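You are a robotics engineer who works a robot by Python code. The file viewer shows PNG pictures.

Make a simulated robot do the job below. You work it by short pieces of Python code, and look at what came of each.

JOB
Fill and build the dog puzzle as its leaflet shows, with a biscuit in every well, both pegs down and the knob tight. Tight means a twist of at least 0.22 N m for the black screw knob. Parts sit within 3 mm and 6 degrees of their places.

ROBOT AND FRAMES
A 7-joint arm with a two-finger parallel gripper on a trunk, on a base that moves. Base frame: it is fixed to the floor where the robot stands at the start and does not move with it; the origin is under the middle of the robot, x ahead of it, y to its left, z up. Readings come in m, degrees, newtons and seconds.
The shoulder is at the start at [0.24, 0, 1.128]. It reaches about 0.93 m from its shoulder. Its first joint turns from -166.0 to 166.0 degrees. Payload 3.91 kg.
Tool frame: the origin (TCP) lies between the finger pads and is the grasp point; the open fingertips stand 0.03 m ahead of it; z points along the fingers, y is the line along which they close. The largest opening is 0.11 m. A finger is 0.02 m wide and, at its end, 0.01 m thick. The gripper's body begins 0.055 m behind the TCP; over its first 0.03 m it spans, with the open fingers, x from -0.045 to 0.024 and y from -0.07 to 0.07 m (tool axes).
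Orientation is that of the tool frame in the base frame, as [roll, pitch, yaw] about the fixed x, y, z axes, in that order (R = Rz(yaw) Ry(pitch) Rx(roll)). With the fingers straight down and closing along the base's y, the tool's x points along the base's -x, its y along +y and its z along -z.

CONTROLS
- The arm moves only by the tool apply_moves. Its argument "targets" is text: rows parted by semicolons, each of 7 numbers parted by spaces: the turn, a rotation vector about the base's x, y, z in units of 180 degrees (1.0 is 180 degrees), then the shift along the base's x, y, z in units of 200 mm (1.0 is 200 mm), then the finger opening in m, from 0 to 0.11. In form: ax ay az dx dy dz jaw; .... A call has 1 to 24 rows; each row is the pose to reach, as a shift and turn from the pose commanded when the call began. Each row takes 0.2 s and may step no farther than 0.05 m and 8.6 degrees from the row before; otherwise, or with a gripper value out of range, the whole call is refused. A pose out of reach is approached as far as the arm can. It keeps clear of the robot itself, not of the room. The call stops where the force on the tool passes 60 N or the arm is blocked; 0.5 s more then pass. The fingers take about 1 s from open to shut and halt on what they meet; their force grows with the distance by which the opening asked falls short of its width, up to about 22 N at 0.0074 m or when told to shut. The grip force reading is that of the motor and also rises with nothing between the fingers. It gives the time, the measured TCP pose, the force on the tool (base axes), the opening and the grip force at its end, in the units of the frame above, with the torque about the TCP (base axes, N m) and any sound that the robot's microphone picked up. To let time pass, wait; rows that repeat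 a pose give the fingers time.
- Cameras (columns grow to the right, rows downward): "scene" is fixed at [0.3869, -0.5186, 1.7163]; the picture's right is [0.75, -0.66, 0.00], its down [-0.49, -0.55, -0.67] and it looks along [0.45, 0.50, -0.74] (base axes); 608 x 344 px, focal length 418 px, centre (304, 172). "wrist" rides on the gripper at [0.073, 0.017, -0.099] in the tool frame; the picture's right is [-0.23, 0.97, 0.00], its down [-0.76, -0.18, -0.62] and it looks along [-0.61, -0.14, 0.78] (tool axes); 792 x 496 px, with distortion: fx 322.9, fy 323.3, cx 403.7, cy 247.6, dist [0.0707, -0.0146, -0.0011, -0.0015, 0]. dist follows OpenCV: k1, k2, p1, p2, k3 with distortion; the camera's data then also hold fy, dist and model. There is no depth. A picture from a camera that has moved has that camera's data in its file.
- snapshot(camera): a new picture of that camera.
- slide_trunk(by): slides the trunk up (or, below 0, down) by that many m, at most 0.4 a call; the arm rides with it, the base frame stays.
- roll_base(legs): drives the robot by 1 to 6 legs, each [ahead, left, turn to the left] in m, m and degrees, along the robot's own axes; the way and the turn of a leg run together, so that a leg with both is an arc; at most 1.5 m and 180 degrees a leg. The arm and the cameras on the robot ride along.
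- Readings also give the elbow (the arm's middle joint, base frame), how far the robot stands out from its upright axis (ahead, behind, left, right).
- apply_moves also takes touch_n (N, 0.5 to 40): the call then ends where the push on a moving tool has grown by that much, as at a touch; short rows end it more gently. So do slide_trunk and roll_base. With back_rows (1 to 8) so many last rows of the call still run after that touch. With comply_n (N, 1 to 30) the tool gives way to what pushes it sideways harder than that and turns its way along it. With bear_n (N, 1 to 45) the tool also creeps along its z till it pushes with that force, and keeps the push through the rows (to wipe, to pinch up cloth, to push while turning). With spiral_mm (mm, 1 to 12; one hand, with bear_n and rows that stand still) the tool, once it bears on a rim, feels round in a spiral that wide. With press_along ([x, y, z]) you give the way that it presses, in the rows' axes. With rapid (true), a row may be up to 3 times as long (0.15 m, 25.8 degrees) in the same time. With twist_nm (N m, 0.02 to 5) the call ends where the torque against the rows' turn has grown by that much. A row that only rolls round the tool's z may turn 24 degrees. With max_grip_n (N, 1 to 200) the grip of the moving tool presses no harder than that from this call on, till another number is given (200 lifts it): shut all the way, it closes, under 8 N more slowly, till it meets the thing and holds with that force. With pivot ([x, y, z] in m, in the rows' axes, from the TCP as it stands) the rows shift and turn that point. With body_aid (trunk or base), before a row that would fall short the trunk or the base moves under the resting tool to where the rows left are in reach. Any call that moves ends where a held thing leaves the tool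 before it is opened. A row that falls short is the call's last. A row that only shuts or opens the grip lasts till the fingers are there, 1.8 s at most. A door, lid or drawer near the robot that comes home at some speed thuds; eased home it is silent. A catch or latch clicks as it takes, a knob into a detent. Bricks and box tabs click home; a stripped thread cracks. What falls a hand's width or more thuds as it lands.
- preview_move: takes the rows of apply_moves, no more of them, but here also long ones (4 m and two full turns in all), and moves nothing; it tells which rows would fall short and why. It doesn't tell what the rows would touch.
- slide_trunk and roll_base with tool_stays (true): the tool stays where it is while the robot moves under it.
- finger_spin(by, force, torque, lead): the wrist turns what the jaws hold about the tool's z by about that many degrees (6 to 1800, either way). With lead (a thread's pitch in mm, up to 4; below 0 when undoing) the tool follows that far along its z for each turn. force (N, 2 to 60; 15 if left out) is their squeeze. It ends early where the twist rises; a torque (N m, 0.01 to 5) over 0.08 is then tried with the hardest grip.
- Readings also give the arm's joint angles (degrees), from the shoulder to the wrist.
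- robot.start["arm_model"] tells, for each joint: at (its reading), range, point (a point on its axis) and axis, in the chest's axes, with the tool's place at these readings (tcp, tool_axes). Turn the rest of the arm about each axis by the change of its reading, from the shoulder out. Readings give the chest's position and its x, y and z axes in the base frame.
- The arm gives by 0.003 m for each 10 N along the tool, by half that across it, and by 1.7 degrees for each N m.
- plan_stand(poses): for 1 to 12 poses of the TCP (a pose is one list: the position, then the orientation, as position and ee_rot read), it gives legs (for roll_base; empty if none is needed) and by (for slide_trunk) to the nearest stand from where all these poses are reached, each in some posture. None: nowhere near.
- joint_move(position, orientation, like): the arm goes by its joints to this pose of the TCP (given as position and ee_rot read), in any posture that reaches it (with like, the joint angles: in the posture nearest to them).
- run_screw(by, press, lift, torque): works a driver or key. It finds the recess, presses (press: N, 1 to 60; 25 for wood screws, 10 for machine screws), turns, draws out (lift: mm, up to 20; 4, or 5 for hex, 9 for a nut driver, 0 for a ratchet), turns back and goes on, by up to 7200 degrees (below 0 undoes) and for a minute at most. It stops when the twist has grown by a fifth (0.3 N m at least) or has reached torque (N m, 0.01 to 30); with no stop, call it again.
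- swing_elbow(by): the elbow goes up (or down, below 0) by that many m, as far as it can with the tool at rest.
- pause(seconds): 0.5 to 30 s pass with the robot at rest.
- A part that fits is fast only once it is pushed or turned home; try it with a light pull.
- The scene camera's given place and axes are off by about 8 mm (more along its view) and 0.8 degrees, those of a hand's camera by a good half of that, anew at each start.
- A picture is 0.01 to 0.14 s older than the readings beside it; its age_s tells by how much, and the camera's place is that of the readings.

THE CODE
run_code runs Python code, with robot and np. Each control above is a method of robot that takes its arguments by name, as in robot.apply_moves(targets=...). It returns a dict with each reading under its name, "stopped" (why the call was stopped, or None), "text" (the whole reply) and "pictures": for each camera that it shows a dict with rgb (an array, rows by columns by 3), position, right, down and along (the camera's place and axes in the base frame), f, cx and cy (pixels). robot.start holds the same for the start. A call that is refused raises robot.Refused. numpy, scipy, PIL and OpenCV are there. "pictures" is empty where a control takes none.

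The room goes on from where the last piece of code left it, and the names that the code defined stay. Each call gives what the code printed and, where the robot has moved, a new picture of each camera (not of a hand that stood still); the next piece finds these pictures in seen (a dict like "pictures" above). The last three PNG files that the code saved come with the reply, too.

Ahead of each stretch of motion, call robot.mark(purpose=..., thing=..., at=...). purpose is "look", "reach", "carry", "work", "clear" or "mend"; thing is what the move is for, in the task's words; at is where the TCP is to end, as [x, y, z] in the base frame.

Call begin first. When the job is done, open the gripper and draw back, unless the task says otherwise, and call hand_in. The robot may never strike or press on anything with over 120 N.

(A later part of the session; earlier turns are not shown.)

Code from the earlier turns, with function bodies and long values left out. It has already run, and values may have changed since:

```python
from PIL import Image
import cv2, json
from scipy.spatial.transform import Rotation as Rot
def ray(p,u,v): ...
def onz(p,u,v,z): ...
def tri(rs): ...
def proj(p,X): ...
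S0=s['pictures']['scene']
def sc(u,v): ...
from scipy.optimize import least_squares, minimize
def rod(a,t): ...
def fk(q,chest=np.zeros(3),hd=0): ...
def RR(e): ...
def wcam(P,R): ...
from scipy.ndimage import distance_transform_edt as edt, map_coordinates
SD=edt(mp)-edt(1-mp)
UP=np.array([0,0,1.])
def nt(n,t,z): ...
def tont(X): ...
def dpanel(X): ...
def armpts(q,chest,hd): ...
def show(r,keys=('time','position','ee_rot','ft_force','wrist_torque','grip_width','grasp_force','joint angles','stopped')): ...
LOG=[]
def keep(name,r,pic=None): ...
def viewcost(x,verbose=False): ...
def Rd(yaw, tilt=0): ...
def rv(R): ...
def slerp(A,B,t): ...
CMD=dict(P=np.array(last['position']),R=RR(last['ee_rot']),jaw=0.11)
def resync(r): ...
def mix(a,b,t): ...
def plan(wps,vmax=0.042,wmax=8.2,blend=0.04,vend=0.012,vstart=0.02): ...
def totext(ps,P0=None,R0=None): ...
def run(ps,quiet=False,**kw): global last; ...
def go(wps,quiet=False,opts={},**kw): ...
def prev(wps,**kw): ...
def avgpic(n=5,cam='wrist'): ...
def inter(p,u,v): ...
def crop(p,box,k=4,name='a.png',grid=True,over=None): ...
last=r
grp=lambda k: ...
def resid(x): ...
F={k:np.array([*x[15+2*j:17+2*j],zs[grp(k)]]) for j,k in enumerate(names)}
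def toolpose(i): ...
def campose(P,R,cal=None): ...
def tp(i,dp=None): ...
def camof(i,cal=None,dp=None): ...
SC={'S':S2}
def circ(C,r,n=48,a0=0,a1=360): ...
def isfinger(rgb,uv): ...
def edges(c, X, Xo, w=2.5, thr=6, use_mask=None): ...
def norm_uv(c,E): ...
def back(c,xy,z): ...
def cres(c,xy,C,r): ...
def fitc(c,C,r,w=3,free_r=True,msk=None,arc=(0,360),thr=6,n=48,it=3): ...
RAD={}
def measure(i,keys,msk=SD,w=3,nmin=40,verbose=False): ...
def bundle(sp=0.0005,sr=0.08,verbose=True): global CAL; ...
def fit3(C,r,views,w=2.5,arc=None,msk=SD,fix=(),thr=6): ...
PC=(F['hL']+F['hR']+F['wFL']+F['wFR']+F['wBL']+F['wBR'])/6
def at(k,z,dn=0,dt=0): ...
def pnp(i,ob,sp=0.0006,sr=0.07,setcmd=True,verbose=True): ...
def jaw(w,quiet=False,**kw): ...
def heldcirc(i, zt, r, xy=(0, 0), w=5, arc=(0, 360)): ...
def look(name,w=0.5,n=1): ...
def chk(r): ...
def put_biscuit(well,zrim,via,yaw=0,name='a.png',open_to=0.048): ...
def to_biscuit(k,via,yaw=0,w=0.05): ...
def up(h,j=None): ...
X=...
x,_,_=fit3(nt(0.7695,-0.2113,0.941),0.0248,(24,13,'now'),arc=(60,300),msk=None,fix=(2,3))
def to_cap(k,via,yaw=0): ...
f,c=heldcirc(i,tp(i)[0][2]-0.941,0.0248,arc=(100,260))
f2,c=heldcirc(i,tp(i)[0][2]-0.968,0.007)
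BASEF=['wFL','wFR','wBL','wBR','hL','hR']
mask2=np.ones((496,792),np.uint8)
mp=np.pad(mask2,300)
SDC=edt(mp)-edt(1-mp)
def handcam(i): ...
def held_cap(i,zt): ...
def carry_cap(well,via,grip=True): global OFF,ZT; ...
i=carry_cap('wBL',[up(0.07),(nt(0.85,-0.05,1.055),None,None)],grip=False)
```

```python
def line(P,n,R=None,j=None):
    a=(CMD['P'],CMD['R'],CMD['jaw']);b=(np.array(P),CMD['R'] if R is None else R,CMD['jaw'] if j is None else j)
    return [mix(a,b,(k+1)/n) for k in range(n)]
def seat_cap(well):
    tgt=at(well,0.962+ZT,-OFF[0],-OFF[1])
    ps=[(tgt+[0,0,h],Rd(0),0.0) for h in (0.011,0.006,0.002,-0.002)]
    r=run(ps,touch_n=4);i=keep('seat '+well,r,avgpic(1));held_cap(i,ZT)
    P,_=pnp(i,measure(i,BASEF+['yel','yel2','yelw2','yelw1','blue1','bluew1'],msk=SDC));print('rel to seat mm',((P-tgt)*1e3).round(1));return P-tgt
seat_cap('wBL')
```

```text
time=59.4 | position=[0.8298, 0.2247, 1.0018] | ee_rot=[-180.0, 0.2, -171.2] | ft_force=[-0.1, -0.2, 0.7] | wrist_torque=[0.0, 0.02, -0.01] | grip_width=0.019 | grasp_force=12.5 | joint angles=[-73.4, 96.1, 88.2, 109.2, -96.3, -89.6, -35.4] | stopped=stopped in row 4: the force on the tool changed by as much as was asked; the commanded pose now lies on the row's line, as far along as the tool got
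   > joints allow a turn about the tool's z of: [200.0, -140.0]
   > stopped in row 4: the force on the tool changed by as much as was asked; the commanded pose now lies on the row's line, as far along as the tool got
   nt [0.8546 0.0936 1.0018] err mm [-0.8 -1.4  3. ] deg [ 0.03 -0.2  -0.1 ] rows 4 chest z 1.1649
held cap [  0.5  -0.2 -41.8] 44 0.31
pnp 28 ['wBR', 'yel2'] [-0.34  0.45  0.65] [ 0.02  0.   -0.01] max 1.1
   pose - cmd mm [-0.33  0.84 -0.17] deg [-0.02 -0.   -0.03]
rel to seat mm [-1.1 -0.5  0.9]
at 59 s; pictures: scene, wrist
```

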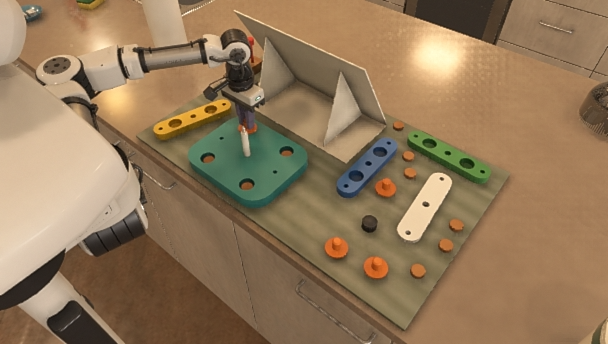

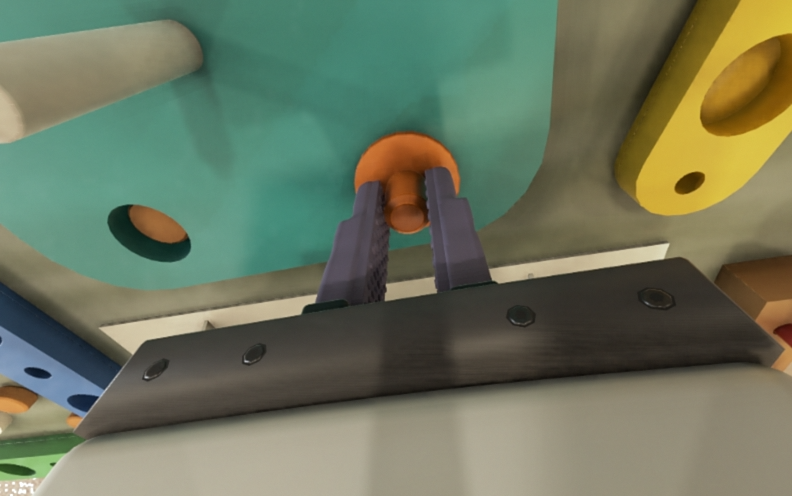

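```python
def scene_check(keys,name='b.png'):
    SC['now']=avgpic(2,'scene');c=camof('now');out={}
    for k in keys:
        f=fitc(c,F[k],RAD.get(k,0.0248),2,free_r=False,thr=8)
        out[k]=None if f is None else (((f['C']-F[k])*1e3)[:2].round(1).tolist(),f['n'])
    print('scene',out)
    if name: crop(c,(140,40,520,330),3,name,over=[(proj(c,circ(F[k],RAD.get(k,0.025),24)),(255,0,255)) for k in keys])
    return out
def unmoved(k):
    o=scene_check([k],None)[k];assert o is not None and np.hypot(*o[0])<2.5 and o[1]>=22,(k,o)
def release_cap(well):
    robot.mark(purpose='clear',thing='orange cap',at=(CMD['P']+[0,0,0.05]).tolist())
    r=jaw(0.048,True);i=look('cap released',0.2);P=tp(i)[0];o=held_cap(i,P[2]-0.962)
    print('cap - well mm',((P+nt(o[0],o[1],0)-F[well])*1e3)[:2].round(1));crop(i,(300,100,520,280),3,'a.png')
release_cap('wBL');scene_check(['cap2','cap3','cap4','b6','b7','b8']);unmoved('cap4')
i=to_cap('cap4',[up(0.055),(nt(0.865,-0.1,1.06),None,None)])
```

```text
cap released 29 fused - cmd mm [ 0.3 -0.6 -0.6]
held cap [  0.6  -0.1 -42. ] 40 0.23
cap - well mm [-0.4 -1. ]
scene {'cap2': ([-0.6, 0.2], 48), 'cap3': ([-0.6, -0.3], 48), 'cap4': ([-0.1, -0.2], 41), 'b6': ([0.3, -0.2], 46), 'b7': ([0.3, -0.7], 47), 'b8': ([0.2, -0.5], 48)}
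scene {'cap4': ([-0.1, -0.2], 41)}
at cap4 [-0.3, -0.2, -0.2] [-17.5, 96.2, 94.4, 86.0, -96.9, -86.2, -68.0]
   pre cap4 30 fused - cmd mm [ 1.3 -0.1 -1.9]
at 63 s; pictures: scene, wrist, a.png, b.png
```

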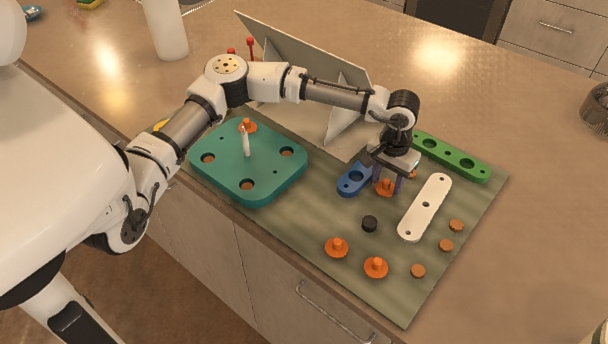

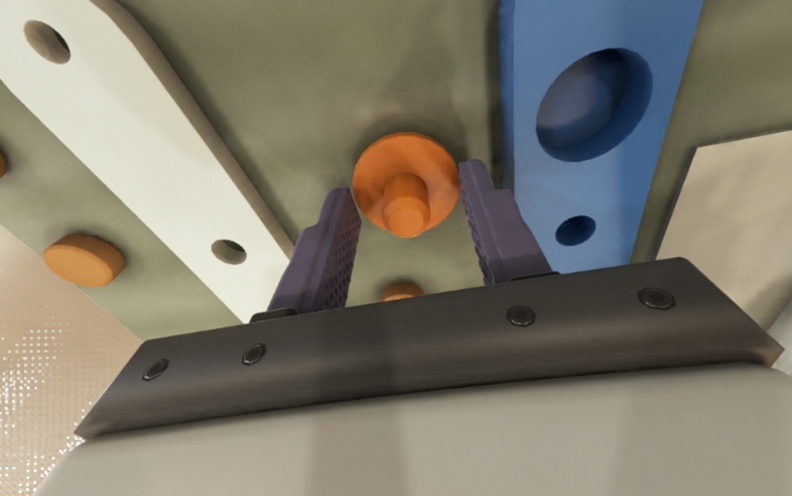

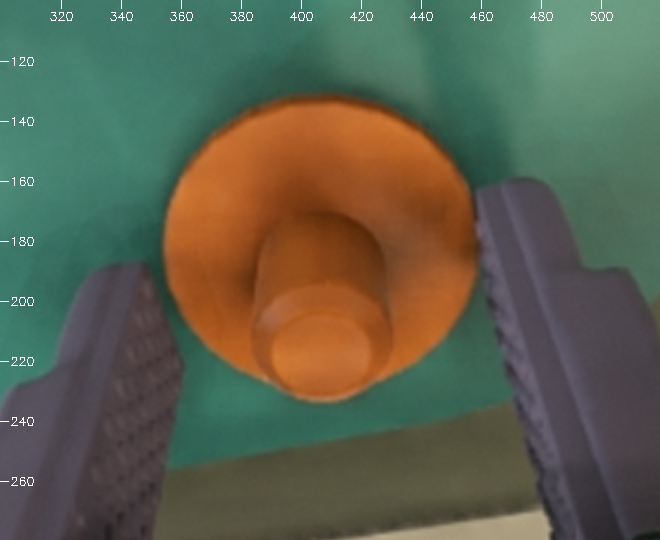

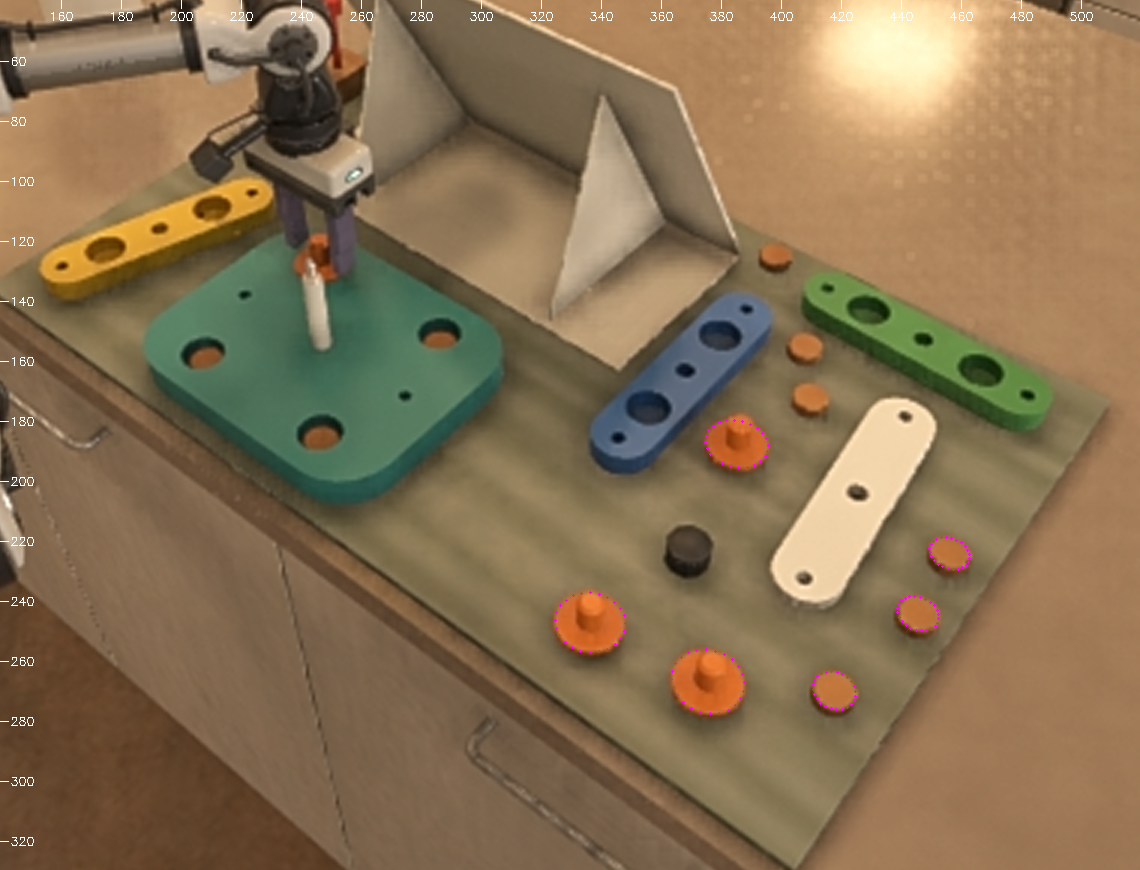

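```python
carry_cap('wBR',[up(0.075)]);e=seat_cap('wBR');assert abs(e[2])<0.0025
release_cap('wBR');unmoved('cap2')
i=to_cap('cap2',[up(0.055),(nt(0.79,-0.18,1.055),None,None)])
```

```text
grip 0.0188 12.9
   grip 31 fused - cmd mm [-0.6  0.7  0.1]
held cap [ -1.   -0.3 -38.1] 41 0.32
held cap [ -1.1  -0.1 -38.1] 44 0.21
pnp 32 ['blue1', 'bluew1'] [-0.11  0.14 -0.14] [ 0.01  0.   -0.  ] max 0.2
   pose - cmd mm [-0.06  0.95 -0.55] deg [-0.19  0.27  0.36]
time=68.9 | position=[0.8539, 0.0876, 1.0041] | ee_rot=[179.8, 0.2, -171.2] | ft_force=[0.0, -0.2, 1.1] | wrist_torque=[0.01, -0.01, 0.01] | grip_width=0.0188 | grasp_force=12.6 | joint angles=[-58.6, 98.5, 89.1, 113.7, -98.0, -87.6, -54.6] | stopped=stopped in row 4: the force on the tool changed by as much as was asked; the commanded pose now lies on the row's line, as far along as the tool got
   > joints allow a turn about the tool's z of: [220.0, -120.0]
   > stopped in row 4: the force on the tool changed by as much as was asked; the commanded pose now lies on the row's line, as far along as the tool got
   nt [ 0.8572 -0.0456  1.0041] err mm [ 0.6 -0.7  9. ] deg [ 0.23 -0.17 -0.1 ] rows 4 chest z 1.1654
held cap [ -1.1  -0.1 -38.1] 44 0.21
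pnp 33 ['blue1', 'bluew1'] [-0.06  0.18 -0.08] [ 0.01 -0.    0.  ] max 0.3
   pose - cmd mm [-0.24  0.64 -0.38] deg [-0.01  0.07  0.01]
rel to seat mm [ 0.4 -0.   6.6]
Traceback (most recent call last):
  File "code34", line 2, in <module>
    carry_cap('wBR',[up(0.075)]);e=seat_cap('wBR');assert abs(e[2])<0.0025
                                                          ^^^^^^^^^^^^^^^^
AssertionError
at 69 s; pictures: scene, wrist
```

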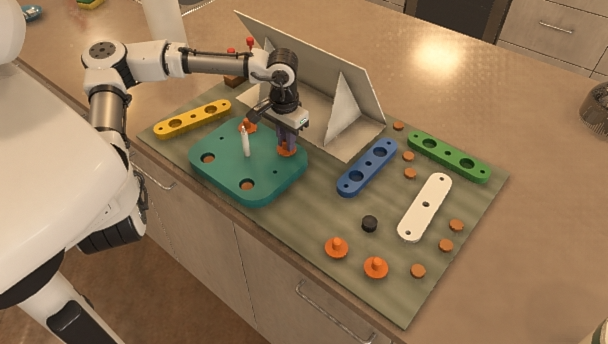

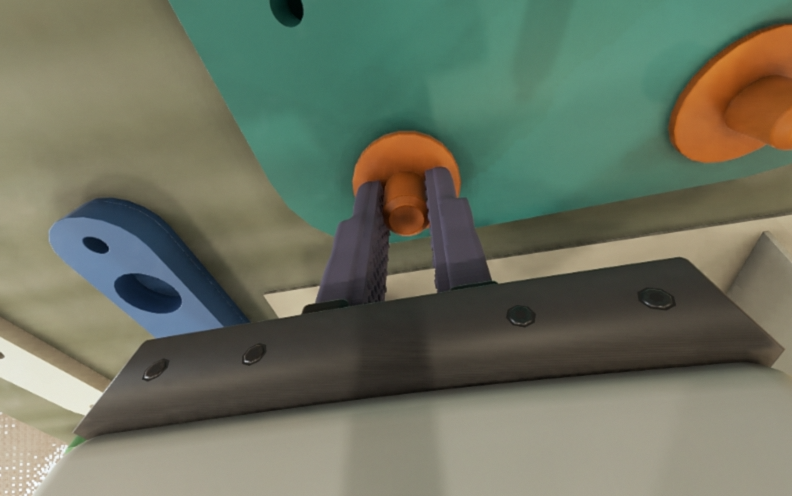

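```python
for i in (15,16,32,33):
    c=camof(i)
    for k in ('hR','wBL','wBR'):
        f=fitc(c,F[k],RAD[k],3,free_r=False)
        if f: print(i,k,((f['C']-F[k])*1e3).round(1),f['n'],round(f['rms'],2))
scene_check(['wFL','wFR','hL','hR','blue1','cap2'],None)
c=camof(16);w=fitc(c,F['wBR'],0.0188,4,free_r=False)['C']
for z in (0.947,0.949,0.951,0.953):
    f=fitc(c,[w[0]-0.001,w[1],z],0.014,5);print(z,((f['C']-w)*1e3).round(1),round(f['r']*1e3,2),f['n'],round(f['rms'],2))
c=camof('now');a=crop(c,(225,105,315,175),10,None)
c=camof(33);b=crop(c,(260,0,485,175),4,None,over=[(proj(c,circ(F[k],RAD[k])),(255,0,255)) for k in('hR','wBR')])
Image.fromarray(np.hstack([a,b])).save('a.png')
```

```text
15 hR [0.7 0.6 0. ] 33 0.17
15 wBL [ 0.4 -0.2  0. ] 27 0.16
15 wBR [0.3 0.3 0. ] 31 0.27
16 hR [0.8 0.6 0. ] 32 0.14
16 wBL [ 0.3 -0.2  0. ] 27 0.16
16 wBR [0.3 0.4 0. ] 47 0.22
32 hR [ 0.2 -0.3  0. ] 27 0.14
32 wBR [ 1.1 -1.   0. ] 8 0.39
33 hR [ 0.2 -0.4  0. ] 26 0.09
33 wBR [ 0.8 -0.4  0. ] 10 0.28
scene {'wFL': ([-0.0, -0.4], 48), 'wFR': ([-0.4, -0.4], 48), 'hL': ([-0.3, -0.6], 48), 'hR': ([-0.6, -0.2], 48), 'blue1': ([0.1, -0.2], 48), 'cap2': ([-0.6, 0.2], 48)}
0.947 [  0.1  -1.4 -12.1] 13.65 41 0.28
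0.949 [ -1.   -1.4 -10.1] 13.46 42 0.29
0.951 [-2.  -1.3 -8.1] 13.27 41 0.28
0.953 [-3.2 -0.6 -6.1] 13.62 28 0.31
at 69 s; pictures: a.png
```

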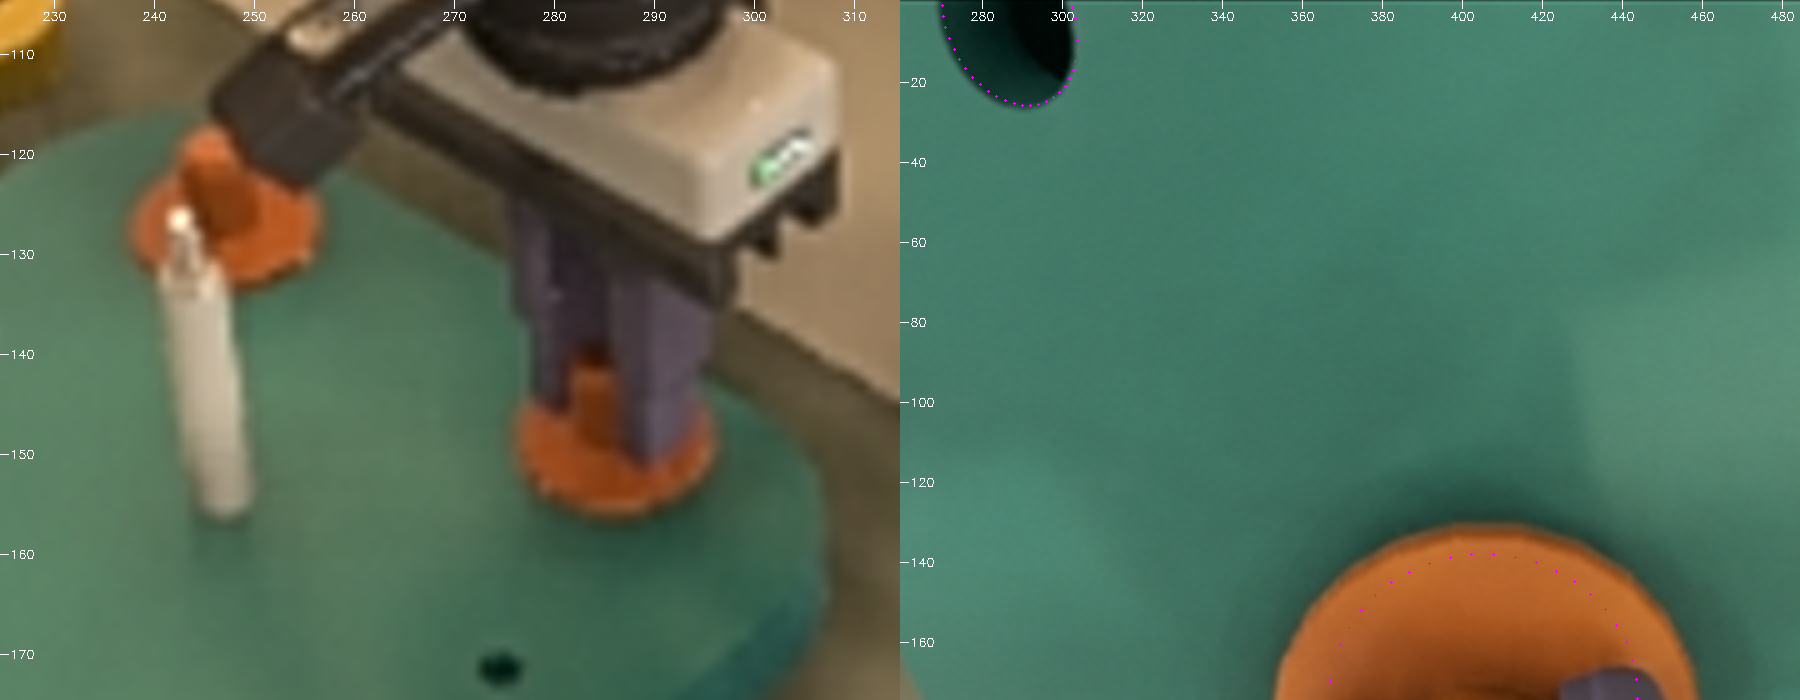

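```python
robot.mark(purpose='work',thing='orange cap',at=at('wBR',0.962+ZT).tolist())
r=run([(CMD['P'],CMD['R'],0.0)]*5,bear_n=6)
i=keep('press',r,avgpic(1));OFF=held_cap(i,ZT)
P,_=pnp(i,measure(i,BASEF+['blue1','bluew1'],msk=SDC));print('rel to seat mm',((P-at('wBR',0.962+ZT,-OFF[0],-OFF[1]))*1e3).round(1))
```

```text
time=70.1 | position=[0.8528, 0.0883, 0.9977] | ee_rot=[179.9, -0.1, -171.1] | ft_force=[-1.0, -1.6, 6.7] | wrist_torque=[-0.11, 0.12, -0.02] | grip_width=0.0188 | grasp_force=13.0 | joint angles=[-58.5, 97.9, 89.7, 113.6, -97.4, -87.3, -54.5] | stopped=None
   > mean force: [-0.53, -0.72, 1.57]
   > joints allow a turn about the tool's z of: [220.0, -120.0]
   nt [ 0.8562 -0.0447  0.9977] err mm [-0.9  0.1 -6. ] deg [-0.14  0.24  0.09] rows 5 chest z 1.1668
held cap [ -0.9  -0.2 -38.1] 43 0.27
pnp 34 ['blue1', 'bluew1'] [ 0.36 -0.08  0.29] [-0.01 -0.01  0.01] max 0.6
   pose - cmd mm [0.69 0.37 0.3 ] deg [-0.01 -0.07 -0.09]
rel to seat mm [0.5 0.4 0.9]
at 70 s; pictures: scene, wrist
```

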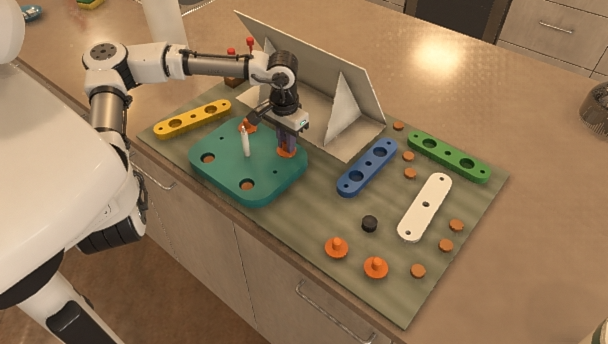

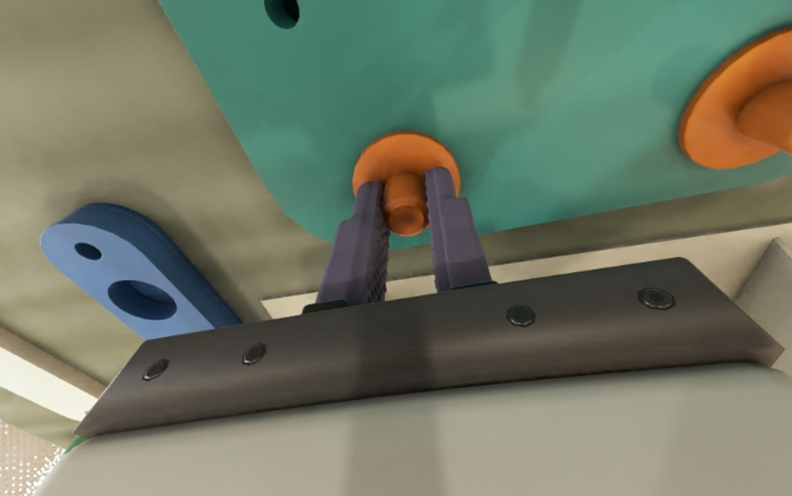

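```python
def seat_cap(well):
    tgt=at(well,0.9628+ZT,-OFF[0],-OFF[1])+[-0.0003,-0.0004,0]
    ps=[(tgt+[0,0,h],Rd(0),0.0) for h in (0.011,0.007,0.003,0.0,-0.002)]
    r=run(ps,True,touch_n=6);print(r['stopped'],r['ft_force'])
    for k in range(2):
        i=keep('seat '+well,r,avgpic(1));held_cap(i,ZT)
        P,_=pnp(i,measure(i,BASEF+['yel','yel2','yelw2','yelw1','blue1','bluew1'],msk=SDC));print('rel to seat mm',((P-tgt)*1e3).round(1))
        if (P-tgt)[2]<0.0013 or k: return P-tgt
        r=run([(CMD['P'],CMD['R'],0.0)]*5,True,bear_n=6);print('pressed',r['ft_force'])
release_cap('wBR');unmoved('cap2')
i=to_cap('cap2',[up(0.055),(nt(0.79,-0.18,1.055),None,None)])
o=held_cap(i,tp(i)[0][2]-0.941);assert np.hypot(o[0],o[1])<0.004
carry_cap('wFL',[up(0.08),(nt(0.712,-0.05,1.056),None,None)]);e=seat_cap('wFL')
```

```text
cap released 35 fused - cmd mm [-0.2  0.3 -0.6]
held cap [ -0.9  -0.4 -38.4] 39 0.27
cap - well mm [0.3 0.4]
scene {'cap2': ([-0.6, 0.2], 48)}
at cap2 [0.0, 0.5, -0.2] [-22.6, 101.6, 94.3, 124.1, -97.5, -80.1, -100.0]
   pre cap2 36 fused - cmd mm [ 0.3  0.9 -3.8]
held cap [ -1.6  -1.  -35.2] 44 0.35
grip 0.0191 12.2
   grip 37 fused - cmd mm [0.5 0.5 0.2]
held cap [ -1.4  -0.3 -37.3] 45 0.33
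held cap [ -1.5  -0.2 -37.3] 45 0.21
pnp 38 ['wFR', 'hR', 'yel'] [ 0.37 -0.49  0.25] [-0.05 -0.01  0.01] max 0.8
   pose - cmd mm [ 0.96 -0.1  -1.37] deg [ 0.08 -0.18 -0.18]
None [1.4, -0.4, 4.3]
held cap [ -1.2  -0.2 -37.3] 44 0.23
pnp 39 ['wFR', 'yel'] [0.47 0.53 0.21] [ 0.03 -0.01 -0.  ] max 0.9
   pose - cmd mm [-0.61  0.17  2.09] deg [ 0.12 -0.18 -0.08]
rel to seat mm [-0.6  0.2  0.1]
at 80 s; pictures: scene, wrist, a.png
```

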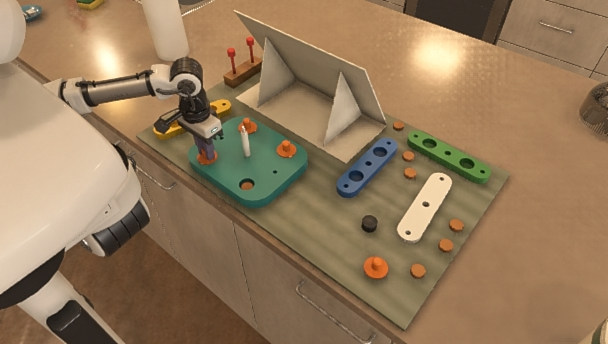

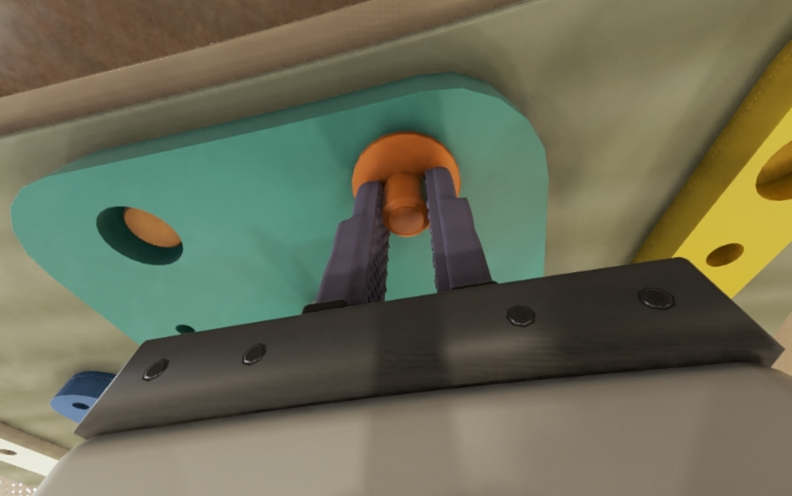

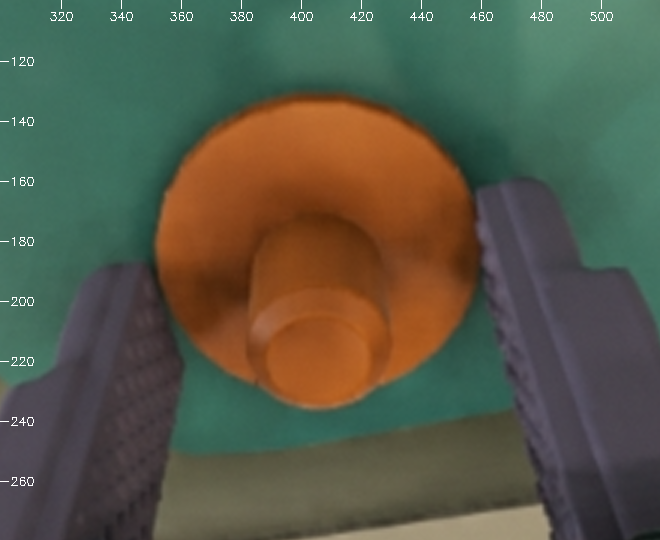

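```python
plan.__defaults__=(0.042,8.2,0.04,0.004,0.02)
release_cap('wFL');unmoved('cap3')
i=to_cap('cap3',[up(0.055),(nt(0.715,-0.2,1.056),None,None)])
o=held_cap(i,tp(i)[0][2]-0.941);assert np.hypot(o[0],o[1])<0.004
carry_cap('wFR',[up(0.08)]);e=seat_cap('wFR')
```

```text
cap released 40 fused - cmd mm [-0.5 -0.5 -0.2]
held cap [ -1.1  -0.3 -38. ] 42 0.31
cap - well mm [-1.  -0.8]
scene {'cap3': ([-0.6, -0.3], 48)}
at cap3 [-0.6, 0.4, 0.0] [-7.6, 100.9, 95.9, 109.7, -98.6, -80.8, -100.9]
   pre cap3 41 fused - cmd mm [ 0.4  0.2 -2. ]
held cap [ -1.3  -0.7 -37. ] 47 0.29
grip 0.019 12.3
   grip 42 fused - cmd mm [-0.1  1.2 -0.2]
held cap [ -0.9  -0.2 -37.8] 44 0.29
held cap [ -1.1  -0.1 -37.8] 46 0.21
pnp 43 ['hL'] [-0.2   0.32  0.2 ] [0.01 0.   0.01] max 0.5
   pose - cmd mm [-1.17 -1.4  -2.11] deg [-0.03 -0.25  0.02]
None [-2.0, -0.5, 3.3]
held cap [ -0.9  -0.3 -37.8] 44 0.22
pnp 44 ['hL'] [ 0.46 -0.37 -0.07] [-0.01 -0.   -0.02] max 0.8
   pose - cmd mm [0.62 0.87 2.37] deg [-0.17 -0.01  0.08]
rel to seat mm [0.6 0.9 0.4]
at 91 s; pictures: scene, wrist, a.png
```

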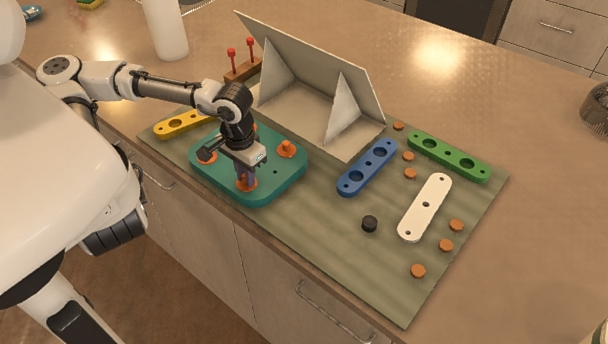

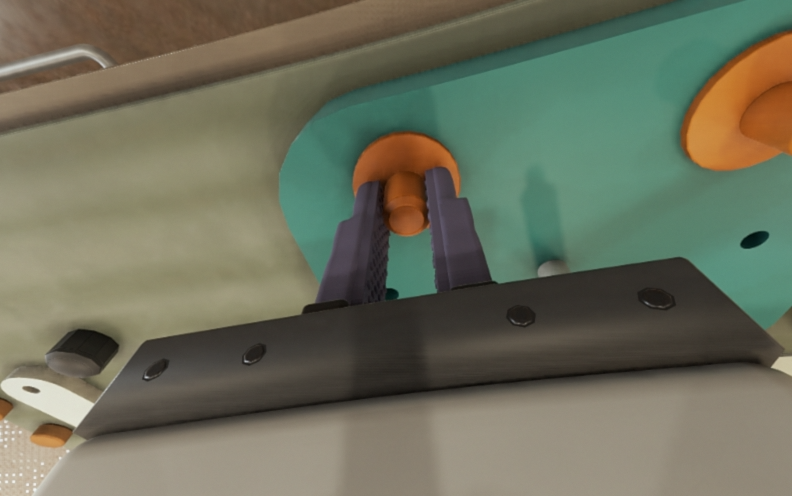

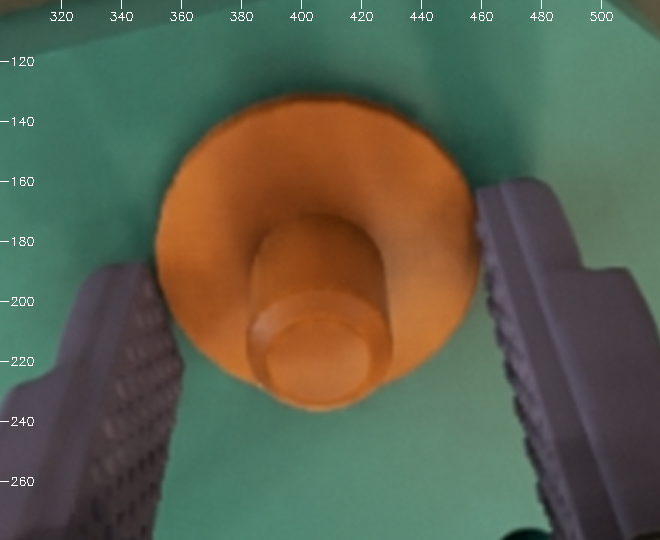

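```python
def keep(name,r=None,pic=None,n=2):
    for _ in range(n): q=robot.snapshot(camera='wrist')
    a=q['pictures']['wrist'];q=robot.snapshot(camera='wrist');p=dict(q['pictures']['wrist'])
    if np.allclose(a['position'],p['position'],atol=1e-5): p['rgb']=((a['rgb'].astype(np.uint16)+p['rgb'])//2).astype(np.uint8)
    LOG.append(dict(name=name,P=np.array(q['position']),R=RR(q['ee_rot']),pic=p,jaw=q['grip_width'],f=q['ft_force']))
    return len(LOG)-1
print(robot.snapshot(camera='wrist')['text'])
release_cap('wFR')
SC['S0']=S0
X,e=tri([ray(camof(5),526.5,262),ray(camof(6),531,114),ray(camof('S0'),*sc(980,278))]);print('top right',tont(X),e)
X,e=tri([ray(camof(4),9,377),ray(camof('S0'),*sc(457,42))]);print('top left',tont(X),e)
X,e=tri([ray(camof(7),522.5,121),ray(camof(8),524,226),ray(camof(3),427,241)]);print('plate corner',tont(X),e)
X,e=tri([ray(camof(4),513,29),ray(camof('S0'),*sc(1064,500))]);print('bottom right',tont(X),e)
X,e=tri([ray(camof(7),631,110),ray(camof('S0'),*sc(817,585))]);print('support foot',tont(X),e)
print('post foot',fit3(at(PC,0.959),0.008,(11,27,28,1,3),2,(-80,80),msk=None,fix=(2,)))
print('post shoulder',fit3(at(PC,1.035),0.008,(2,3,27),3,(100,260),msk=None,fix=(0,1)))
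def side_offsets(i,C,ax,z,s0,s1,half=0.028,w=4,msk=SD):
    c=camof(i) if not isinstance(i,dict) else i;ax=np.array(ax)/np.linalg.norm(ax);nn=np.cross(UP,ax);out=[]
    for sg in (1,-1):
        X=at(C,z)+np.linspace(s0,s1,40)[:,None]*ax+sg*half*nn
        E,ok=edges(c,X,X+sg*0.002*nn,w,6,msk)
        if ok.sum()<8: out.append(None);continue
        Y=back(c,norm_uv(c,E[ok]),z)-at(C,z);a,b=Y@ax,Y@nn
        o=least_squares(lambda p:p[0]+p[1]*a-b,[np.median(b),0],loss='cauchy',f_scale=1e-4,x_scale=[1e-3,1e-2])
        out.append((round(o.x[0]*1e3,2),round(np.degrees(o.x[1]),2),int(ok.sum()),round(np.median(np.abs(o.fun))*1e3,2)))
    return out
for i in (6,7): print(side_offsets(i,F['blue'],F['blue2']-F['blue1'],0.9509,-.09,.06),side_offsets(i,F['white'],F['white2']-F['white1'],0.9407,-.09,.09))
SC['now']=avgpic(3,'scene');crop(camof('now'),(100,20,320,220),6,'b.png');
```

```text
taken
Traceback (most recent call last):
  File "code39", line 9, in <module>
    release_cap('wFR')
    ~~~~~~~~~~~^^^^^^^
  File "code33", line 14, in release_cap
    r=jaw(0.048,True);i=look('cap released',0.2);P=tp(i)[0];o=held_cap(i,P[2]-0.962)
                        ~~~~^^^^^^^^^^^^^^^^^^^^
  File "code25", line 3, in look
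    i=keep(name,last,avgpic(n));P,R=tp(i)
  File "code39", line 6, in keep
    LOG.append(dict(name=name,P=np.array(q['position']),R=RR(q['ee_rot']),pic=p,jaw=q['grip_width'],f=q['ft_force']))
                                         ~^^^^^^^^^^^^
KeyError: 'position'
at 92 s; pictures: scene, wrist
```

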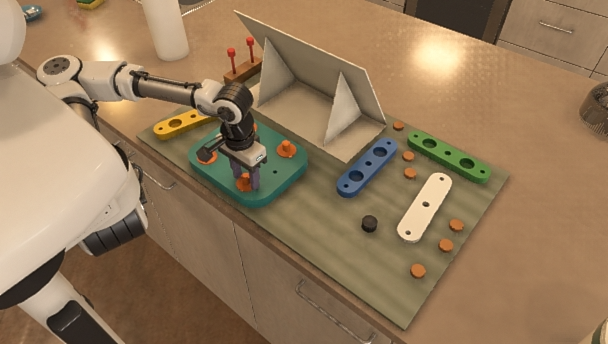

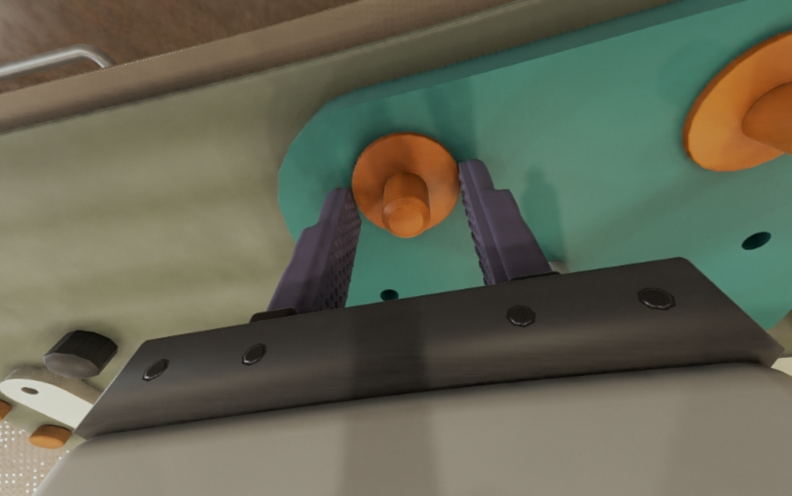

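```python
def keep(name,r=None,pic=None):
    r=last if r is None else r
    ps=[robot.snapshot(camera='wrist')['pictures']['wrist'] for _ in range(3)];p=dict(ps[-1])
    if np.allclose(ps[1]['position'],p['position'],atol=1e-5): p['rgb']=((ps[1]['rgb'].astype(np.uint16)+p['rgb'])//2).astype(np.uint8)
    else: print('   (camera pose changing)',[((q['position']-p['position'])*1e3).round(1) for q in ps[:2]])
    LOG.append(dict(name=name,P=np.array(r['position']),R=RR(r['ee_rot']),pic=p,jaw=r['grip_width']))
    return len(LOG)-1
def look(name,w=0.5):
    i=keep(name);P,R=tp(i)
    e=P-CMD['P'];print('  ',name,i,'fused - cmd mm',(e*1e3).round(1))
    CMD['P']=CMD['P']+w*e;CMD['R']=slerp(CMD['R'],R,w*0.6);return i
look('cap released',0.3)
SC['S0']=S0
X,e=tri([ray(camof(5),526.5,262),ray(camof(6),531,114),ray(camof('S0'),*sc(980,278))]);print('top right',tont(X),e)
X,e=tri([ray(camof(4),9,377),ray(camof('S0'),*sc(457,42))]);print('top left',tont(X),e)
X,e=tri([ray(camof(7),522.5,121),ray(camof(8),524,226),ray(camof(3),427,241)]);print('plate corner',tont(X),e)
X,e=tri([ray(camof(4),513,29),ray(camof('S0'),*sc(1064,500))]);print('bottom right',tont(X),e)
X,e=tri([ray(camof(7),631,110),ray(camof('S0'),*sc(817,585))]);print('support foot',tont(X),e)
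print('post foot',fit3(at(PC,0.959),0.008,(11,27,28,1,3),2,(-80,80),msk=None,fix=(2,)))
print('post shoulder',fit3(at(PC,1.035),0.008,(2,3,27),3,(100,260),msk=None,fix=(0,1)))
def side_offsets(i,C,ax,z,s0,s1,half=0.028,w=4,msk=SD):
    c=camof(i) if not isinstance(i,dict) else i;ax=np.array(ax)/np.linalg.norm(ax);nn=np.cross(UP,ax);out=[]
    for sg in (1,-1):
        X=at(C,z)+np.linspace(s0,s1,40)[:,None]*ax+sg*half*nn
        E,ok=edges(c,X,X+sg*0.002*nn,w,6,msk)
        if ok.sum()<8: out.append(None);continue
        Y=back(c,norm_uv(c,E[ok]),z)-at(C,z);a,b=Y@ax,Y@nn
        o=least_squares(lambda p:p[0]+p[1]*a-b,[np.median(b),0],loss='cauchy',f_scale=1e-4,x_scale=[1e-3,1e-2])
        out.append((round(float(o.x[0])*1e3,2),round(float(np.degrees(o.x[1])),2),int(ok.sum()),round(float(np.median(np.abs(o.fun)))*1e3,2)))
    return out
for i in (6,7): print(side_offsets(i,F['blue'],F['blue2']-F['blue1'],0.9509,-.09,.06),side_offsets(i,F['white'],F['white2']-F['white1'],0.9407,-.09,.09))
SC['now']=avgpic(3,'scene');c=camof('now');P,R=tp(len(LOG)-1)
crop(c,(100,20,320,220),6,'b.png',over=[(proj(c,circ(P+[0,0,0.205],0.06)),(255,0,255)),(proj(c,P+[0,0,0.205]),(0,255,0)),(proj(c,circ(P+[0,0,0.11],0.045)),(0,255,255))]);
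```

```text
cap released 45 fused - cmd mm [-0.5  0.7 -1.5]
top right [ 0.9805 -0.1751  1.1936] [0.0005926843214587828, 0.000321502988113538, 0.00031486350006468733]
top left [0.9909 0.2432 1.1933] [0.00036892282180670856, 0.00036892282180685693]
plate corner [ 0.9391 -0.174   0.9327] [0.0004936016675306913, 0.000472251237115038, 0.0001251228088868336]
bottom right [ 1.1291 -0.178   0.9354] [0.002177028139511491, 0.0021770281395113206]
support foot [ 0.9492 -0.0939  0.9379] [0.0017402609181110008, 0.0017402609181108226]
post foot (array([0.7707, 0.1457, 0.959 , 0.008 ]), 0.1, 204)
post shoulder (array([0.7705, 0.146 , 1.033 , 0.0081]), 0.12, 83)
[(27.03, 0.01, 40, 0.06), (-27.01, 0.14, 40, 0.11)] [(27.29, 0.04, 40, 0.11), (-27.04, 0.05, 40, 0.14)]
[(26.99, 0.02, 40, 0.05), (-27.05, 0.0, 40, 0.04)] [(27.15, -0.01, 40, 0.04), (-26.92, 0.01, 24, 0.03)]
at 92 s; pictures: b.png
```

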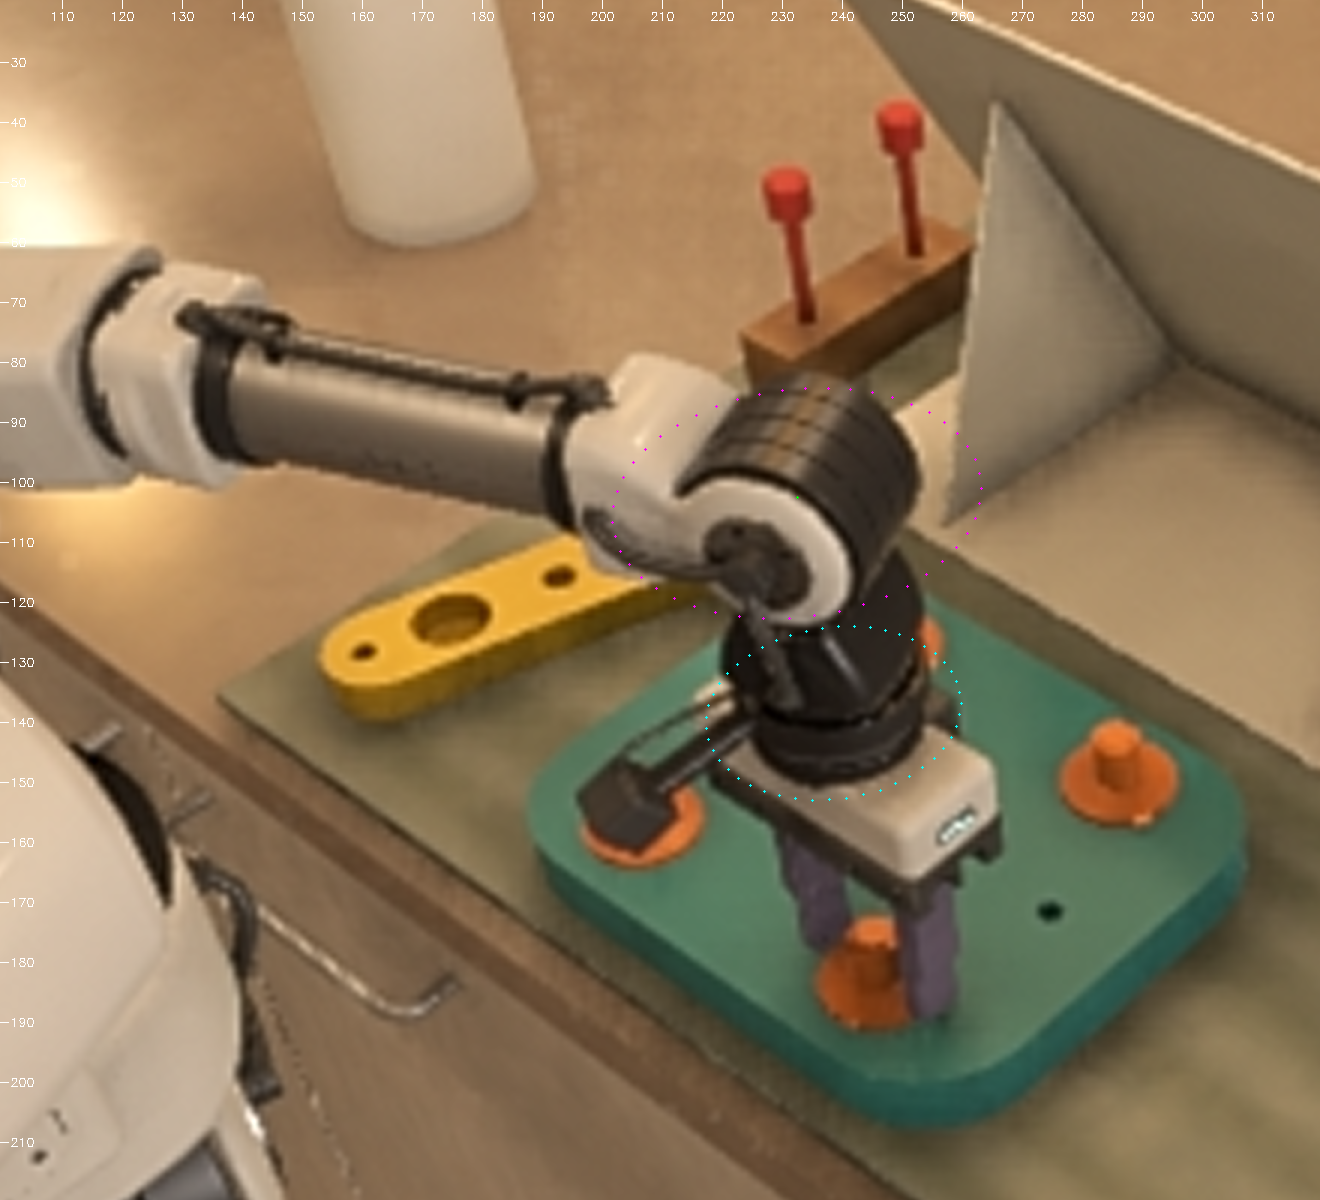

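```python
PC=np.array([0.7706,0.1459,0.959]);BYAW=89.9
def barang(k):
    d=tont(F[k+'2']-F[k+'1']);return np.degrees(np.arctan2(d[1],d[0]))
print([barang(k) for k in('blue','yel','green','white')])
def bar_grasp(k,yaw,tilt,eng):
    R=Rd(yaw,tilt);fw=Rd(yaw)@[-1,0,0]
    return at(k,F[k][2]-eng+0.03*np.cos(np.radians(tilt)))-fw*(0.03-eng/2)*np.sin(np.radians(tilt)),R
print(scene_check(['blue','blue1','blue2','bluew1','bluew2'],None))
Pg,Rg=bar_grasp('blue',barang('blue'),15,0.012)
WP=[up(0.06),(nt(0.8,-0.16,1.06),Rd(0,8),0.076),(Pg-0.06*Rg[:,2],Rg,0.076),(Pg,Rg,0.076)]
prev(WP)
robot.mark(purpose='reach',thing='blue bar',at=Pg.tolist())
r=go(WP);i=keep('pre blue');ob=measure(i,['blue','bluew1','bluew2','blue1','blue2','white','white1','white2'],msk=None,verbose=True);pnp(i,ob)
```

```text
[np.float64(-0.061362371251406006), np.float64(-17.3381890677682), np.float64(-93.22679234038237), np.float64(4.871773341106884)]
scene {'blue': ([0.1, -0.1], 48), 'blue1': ([0.1, -0.2], 48), 'blue2': ([-0.2, -0.4], 48), 'bluew1': ([-0.0, 0.1], 48), 'bluew2': ([-0.1, -0.0], 48)}
{'blue': ([0.1, -0.1], 48), 'blue1': ([0.1, -0.2], 48), 'blue2': ([-0.2, -0.4], 48), 'bluew1': ([-0.0, 0.1], 48), 'bluew2': ([-0.1, -0.0], 48)}
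12 every row is in reach
time=95.1 | position=[0.9756, -0.0775, 0.9686] | ee_rot=[179.8, 15.0, -171.1] | ft_force=[0.5, 0.6, -0.8] | wrist_torque=[0.0, -0.02, -0.01] | grip_width=0.0761 | grasp_force=0.0 | joint angles=[-29.9, 96.5, 95.7, 99.2, -81.2, -78.3, -70.8] | stopped=None
   > joints allow a turn about the tool's z of: [240.0, -100.0]
   nt [ 0.9519 -0.2275  0.9686] err mm [-0.6  0.9  0.7] deg [0.19 0.03 0.11] rows 12 chest z 1.1671
46 blue [1.9 0. ] 8.58 48 0.09
46 bluew1 [ 1.5 -0.1] 19.05 46 0.21
46 bluew2 [2.4 0. ] 18.95 42 0.13
pnp 46 ['blue', 'bluew1', 'bluew2'] [-1.03  0.02 -0.82] [-0.    0.01  0.  ] max 1.7
   pose - cmd mm [-1.87  1.   -0.09] deg [0.18 0.01 0.11]
at 95 s; pictures: scene, wrist
```

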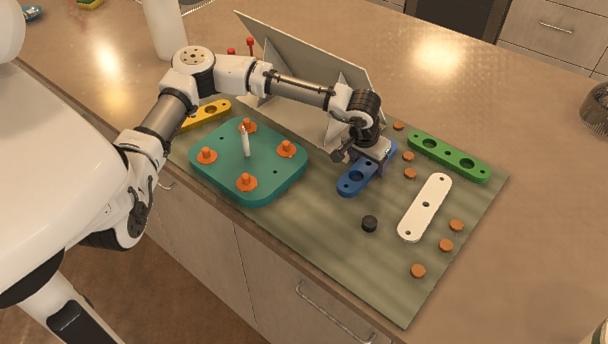

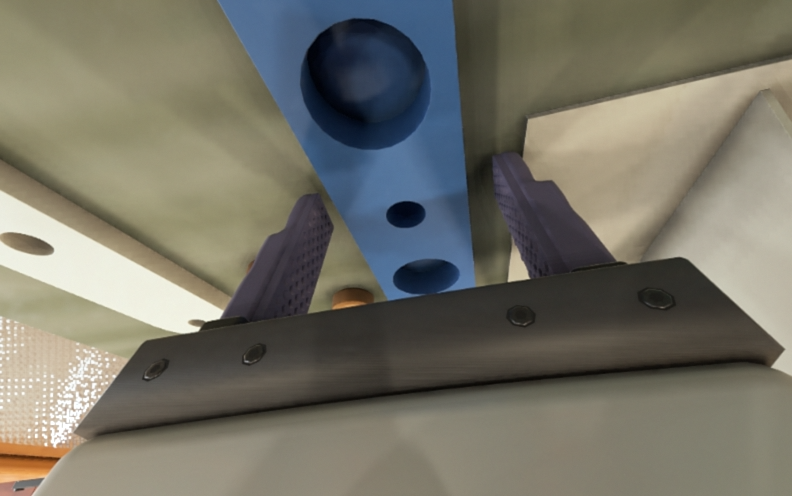

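```python
def cv_circ(C,r,n=48,a=(0,360)): return (circ(C,r,n,*a),circ(C,r*1.05,n,*a))
def cv_line(A,B,out,n=30):
    X=np.array(A,float)+np.linspace(0,1,n)[:,None]*(np.array(B,float)-np.array(A,float));return (X,X+0.002*np.array(out,float))
def bar_model(wells=True,ends=True,s0=-0.09,s1=0.09):
    m=[cv_circ([0,0,0],0.0085)]
    if wells: m+=[cv_circ([sx*0.054,0,0],0.0189) for sx in(-1,1)]
    if ends: m+=[cv_circ([sx*0.096,0,0],0.0061,32) for sx in(-1,1)]+[cv_circ([0.096,0,0],0.027,24,(-80,80)),cv_circ([-0.096,0,0],0.027,24,(100,260))]
    m+=[cv_line([s0,sy*0.027,0],[s1,sy*0.027,0],[0,sy,0],60) for sy in(-1,1)]
    return m
def handmask(w,extra=None):
    m=np.ones((496,792),np.uint8)
    cv2.fillPoly(m,[np.array([(0,496),(75,430),(145,333),(683,254),(792,350),(792,496)])],0)
    ct=campose(np.zeros(3),np.eye(3))
    for sg in(-1,1):
        for (za,zb,th,hw) in((0.031,0,0.010,0.011),(0.002,-0.055,0.015,0.012),(-0.047,-0.056,0.02,0.02)):
            X=np.array([(x,sg*(w/2+y),z) for x in(-hw,hw) for y in(-0.0005,th) for z in(za,zb)])
            cv2.fillConvexPoly(m,cv2.convexHull(proj(ct,X).astype(np.int32)),0)
    for X in (extra or []): cv2.fillConvexPoly(m,cv2.convexHull(np.clip(X,-3000,3000).astype(np.int32)),0)
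    mp=np.pad(m,300);return edt(mp)-edt(1-mp)
def fit_model(c,model,T,Rm,sp=(2e-3,)*3,sr=(1,1,1),msk=None,ws=(4,2.5,1.5,1.5),thr=5,draw=None,about=None):
    # object frame -> world: Rm X + T; returns the refined pose
    x=np.zeros(6);T=np.array(T,float);ab=T if about is None else np.array(about)
    def tf(X,x): return (X@Rm.T+T-ab)@Rot.from_rotvec(x[3:]).as_matrix().T+ab+x[:3]
    for w in ws:
        A=[];Es=[];Ns=[]
        for X,Xo in model:
            Y=tf(X,x);zc=(Y-c['position'])@c['along'];cs=zc/np.linalg.norm(Y-c['position'],axis=1)
            if (cs>0.45).sum()<4: continue
            E,ok=edges(c,Y,tf(Xo,x),w,thr,msk);ok&=cs>0.5
            uv=proj(c,Y);tg=np.gradient(uv,axis=0);nn=np.stack([tg[:,1],-tg[:,0]],1);nn/=np.linalg.norm(nn,axis=1)[:,None]+1e-12
            A.append(X[ok]);Es.append(E[ok]);Ns.append(nn[ok])
        A=np.vstack(A);Es=np.vstack(Es);Ns=np.vstack(Ns);fs=max(0.4,w/4)
        def res(x):
            e=np.sum((proj(c,tf(A,x))-Es)*Ns,1)/fs
            return np.concatenate([np.sign(e)*np.sqrt(np.log1p(e*e))*0.6,x[:3]/np.array(sp),x[3:]/np.radians(sr)])
        o=least_squares(res,x,x_scale=[1e-3]*3+[1e-2]*3);x=o.x
    e=np.sum((proj(c,tf(A,x))-Es)*Ns,1);Q=Rot.from_rotvec(x[3:]).as_matrix()
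    if draw:
        al=np.vstack([proj(c,tf(X,x)) for X,_ in model]);al=al[(np.abs(al)<2000).all(1)]
        crop(c,draw[1],draw[2],draw[0],over=[(al,(255,0,255)),(Es[np.abs(e)<0.7],(0,255,0))])
    return dict(T=Q@(T-ab)+ab+x[:3],R=Q@Rm,x=x,n=int((np.abs(e)<0.7).sum()),of=len(e),med=round(float(np.median(np.abs(e))),2))
def Rz(a): return Rot.from_euler('z',8.9+a,degrees=True).as_matrix()
def eul(R):
    return (Rot.from_matrix(Rz(0).T@R).as_euler('xyz',degrees=True)).round(2)
HELD={}
def held_bar(i,T=None,Rm=None,wells=True,draw=None):
    P,R=tp(i);c=camof(i)
    if T is None: T=P+R@HELD['T'];Rm=R@HELD['R']
    f=fit_model(c,bar_model(wells,False,-0.085,0.05),T,Rm,msk=handmask(LOG[i]['jaw']),draw=draw)
    HELD['T']=R.T@(f['T']-P);HELD['R']=R.T@f['R']
    print('bar in hand mm',(HELD['T']*1e3).round(2),'world',tont(f['T']),eul(f['R']),'n',f['n'],f['of'],f['med']);return f
r=jaw(0.0,max_grip_n=200);i=keep('grip blue');pnp(i,measure(i,['white','white1','white2'],msk=None),setcmd=False)
f=held_bar(i,F['blue'],Rz(barang('blue')),draw=('a.png',(200,0,600,310),3))
```

```text
time=96.1 | position=[0.9755, -0.0774, 0.9687] | ee_rot=[179.8, 15.0, -171.1] | ft_force=[1.1, 1.0, 3.3] | wrist_torque=[-0.05, -0.04, -0.04] | grip_width=0.0536 | grasp_force=21.8 | joint angles=[-29.9, 96.5, 95.7, 99.2, -81.2, -78.3, -70.7] | stopped=None
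   > mean force: [-0.15, -0.34, 0.9]
   > joints allow a turn about the tool's z of: [240.0, -100.0]
   nt [ 0.9518 -0.2274  0.9687] err mm [1.2 0.  0.9] deg [0.08 0.02 0.04] rows 1 chest z 1.1671
pnp 47 ['white', 'white2'] [-1.1   0.16 -0.65] [ 0.02  0.03 -0.01] max 1.8
   pose - cmd mm [-0.16  0.26  0.28] deg [0.08 0.01 0.02]
bar in hand mm [-3.31 -0.12 18.66] world [ 0.9585 -0.227   0.9509] [ 0.08 -0.02 -0.09] n 197 199 0.11
at 96 s; pictures: scene, wrist, a.png
```

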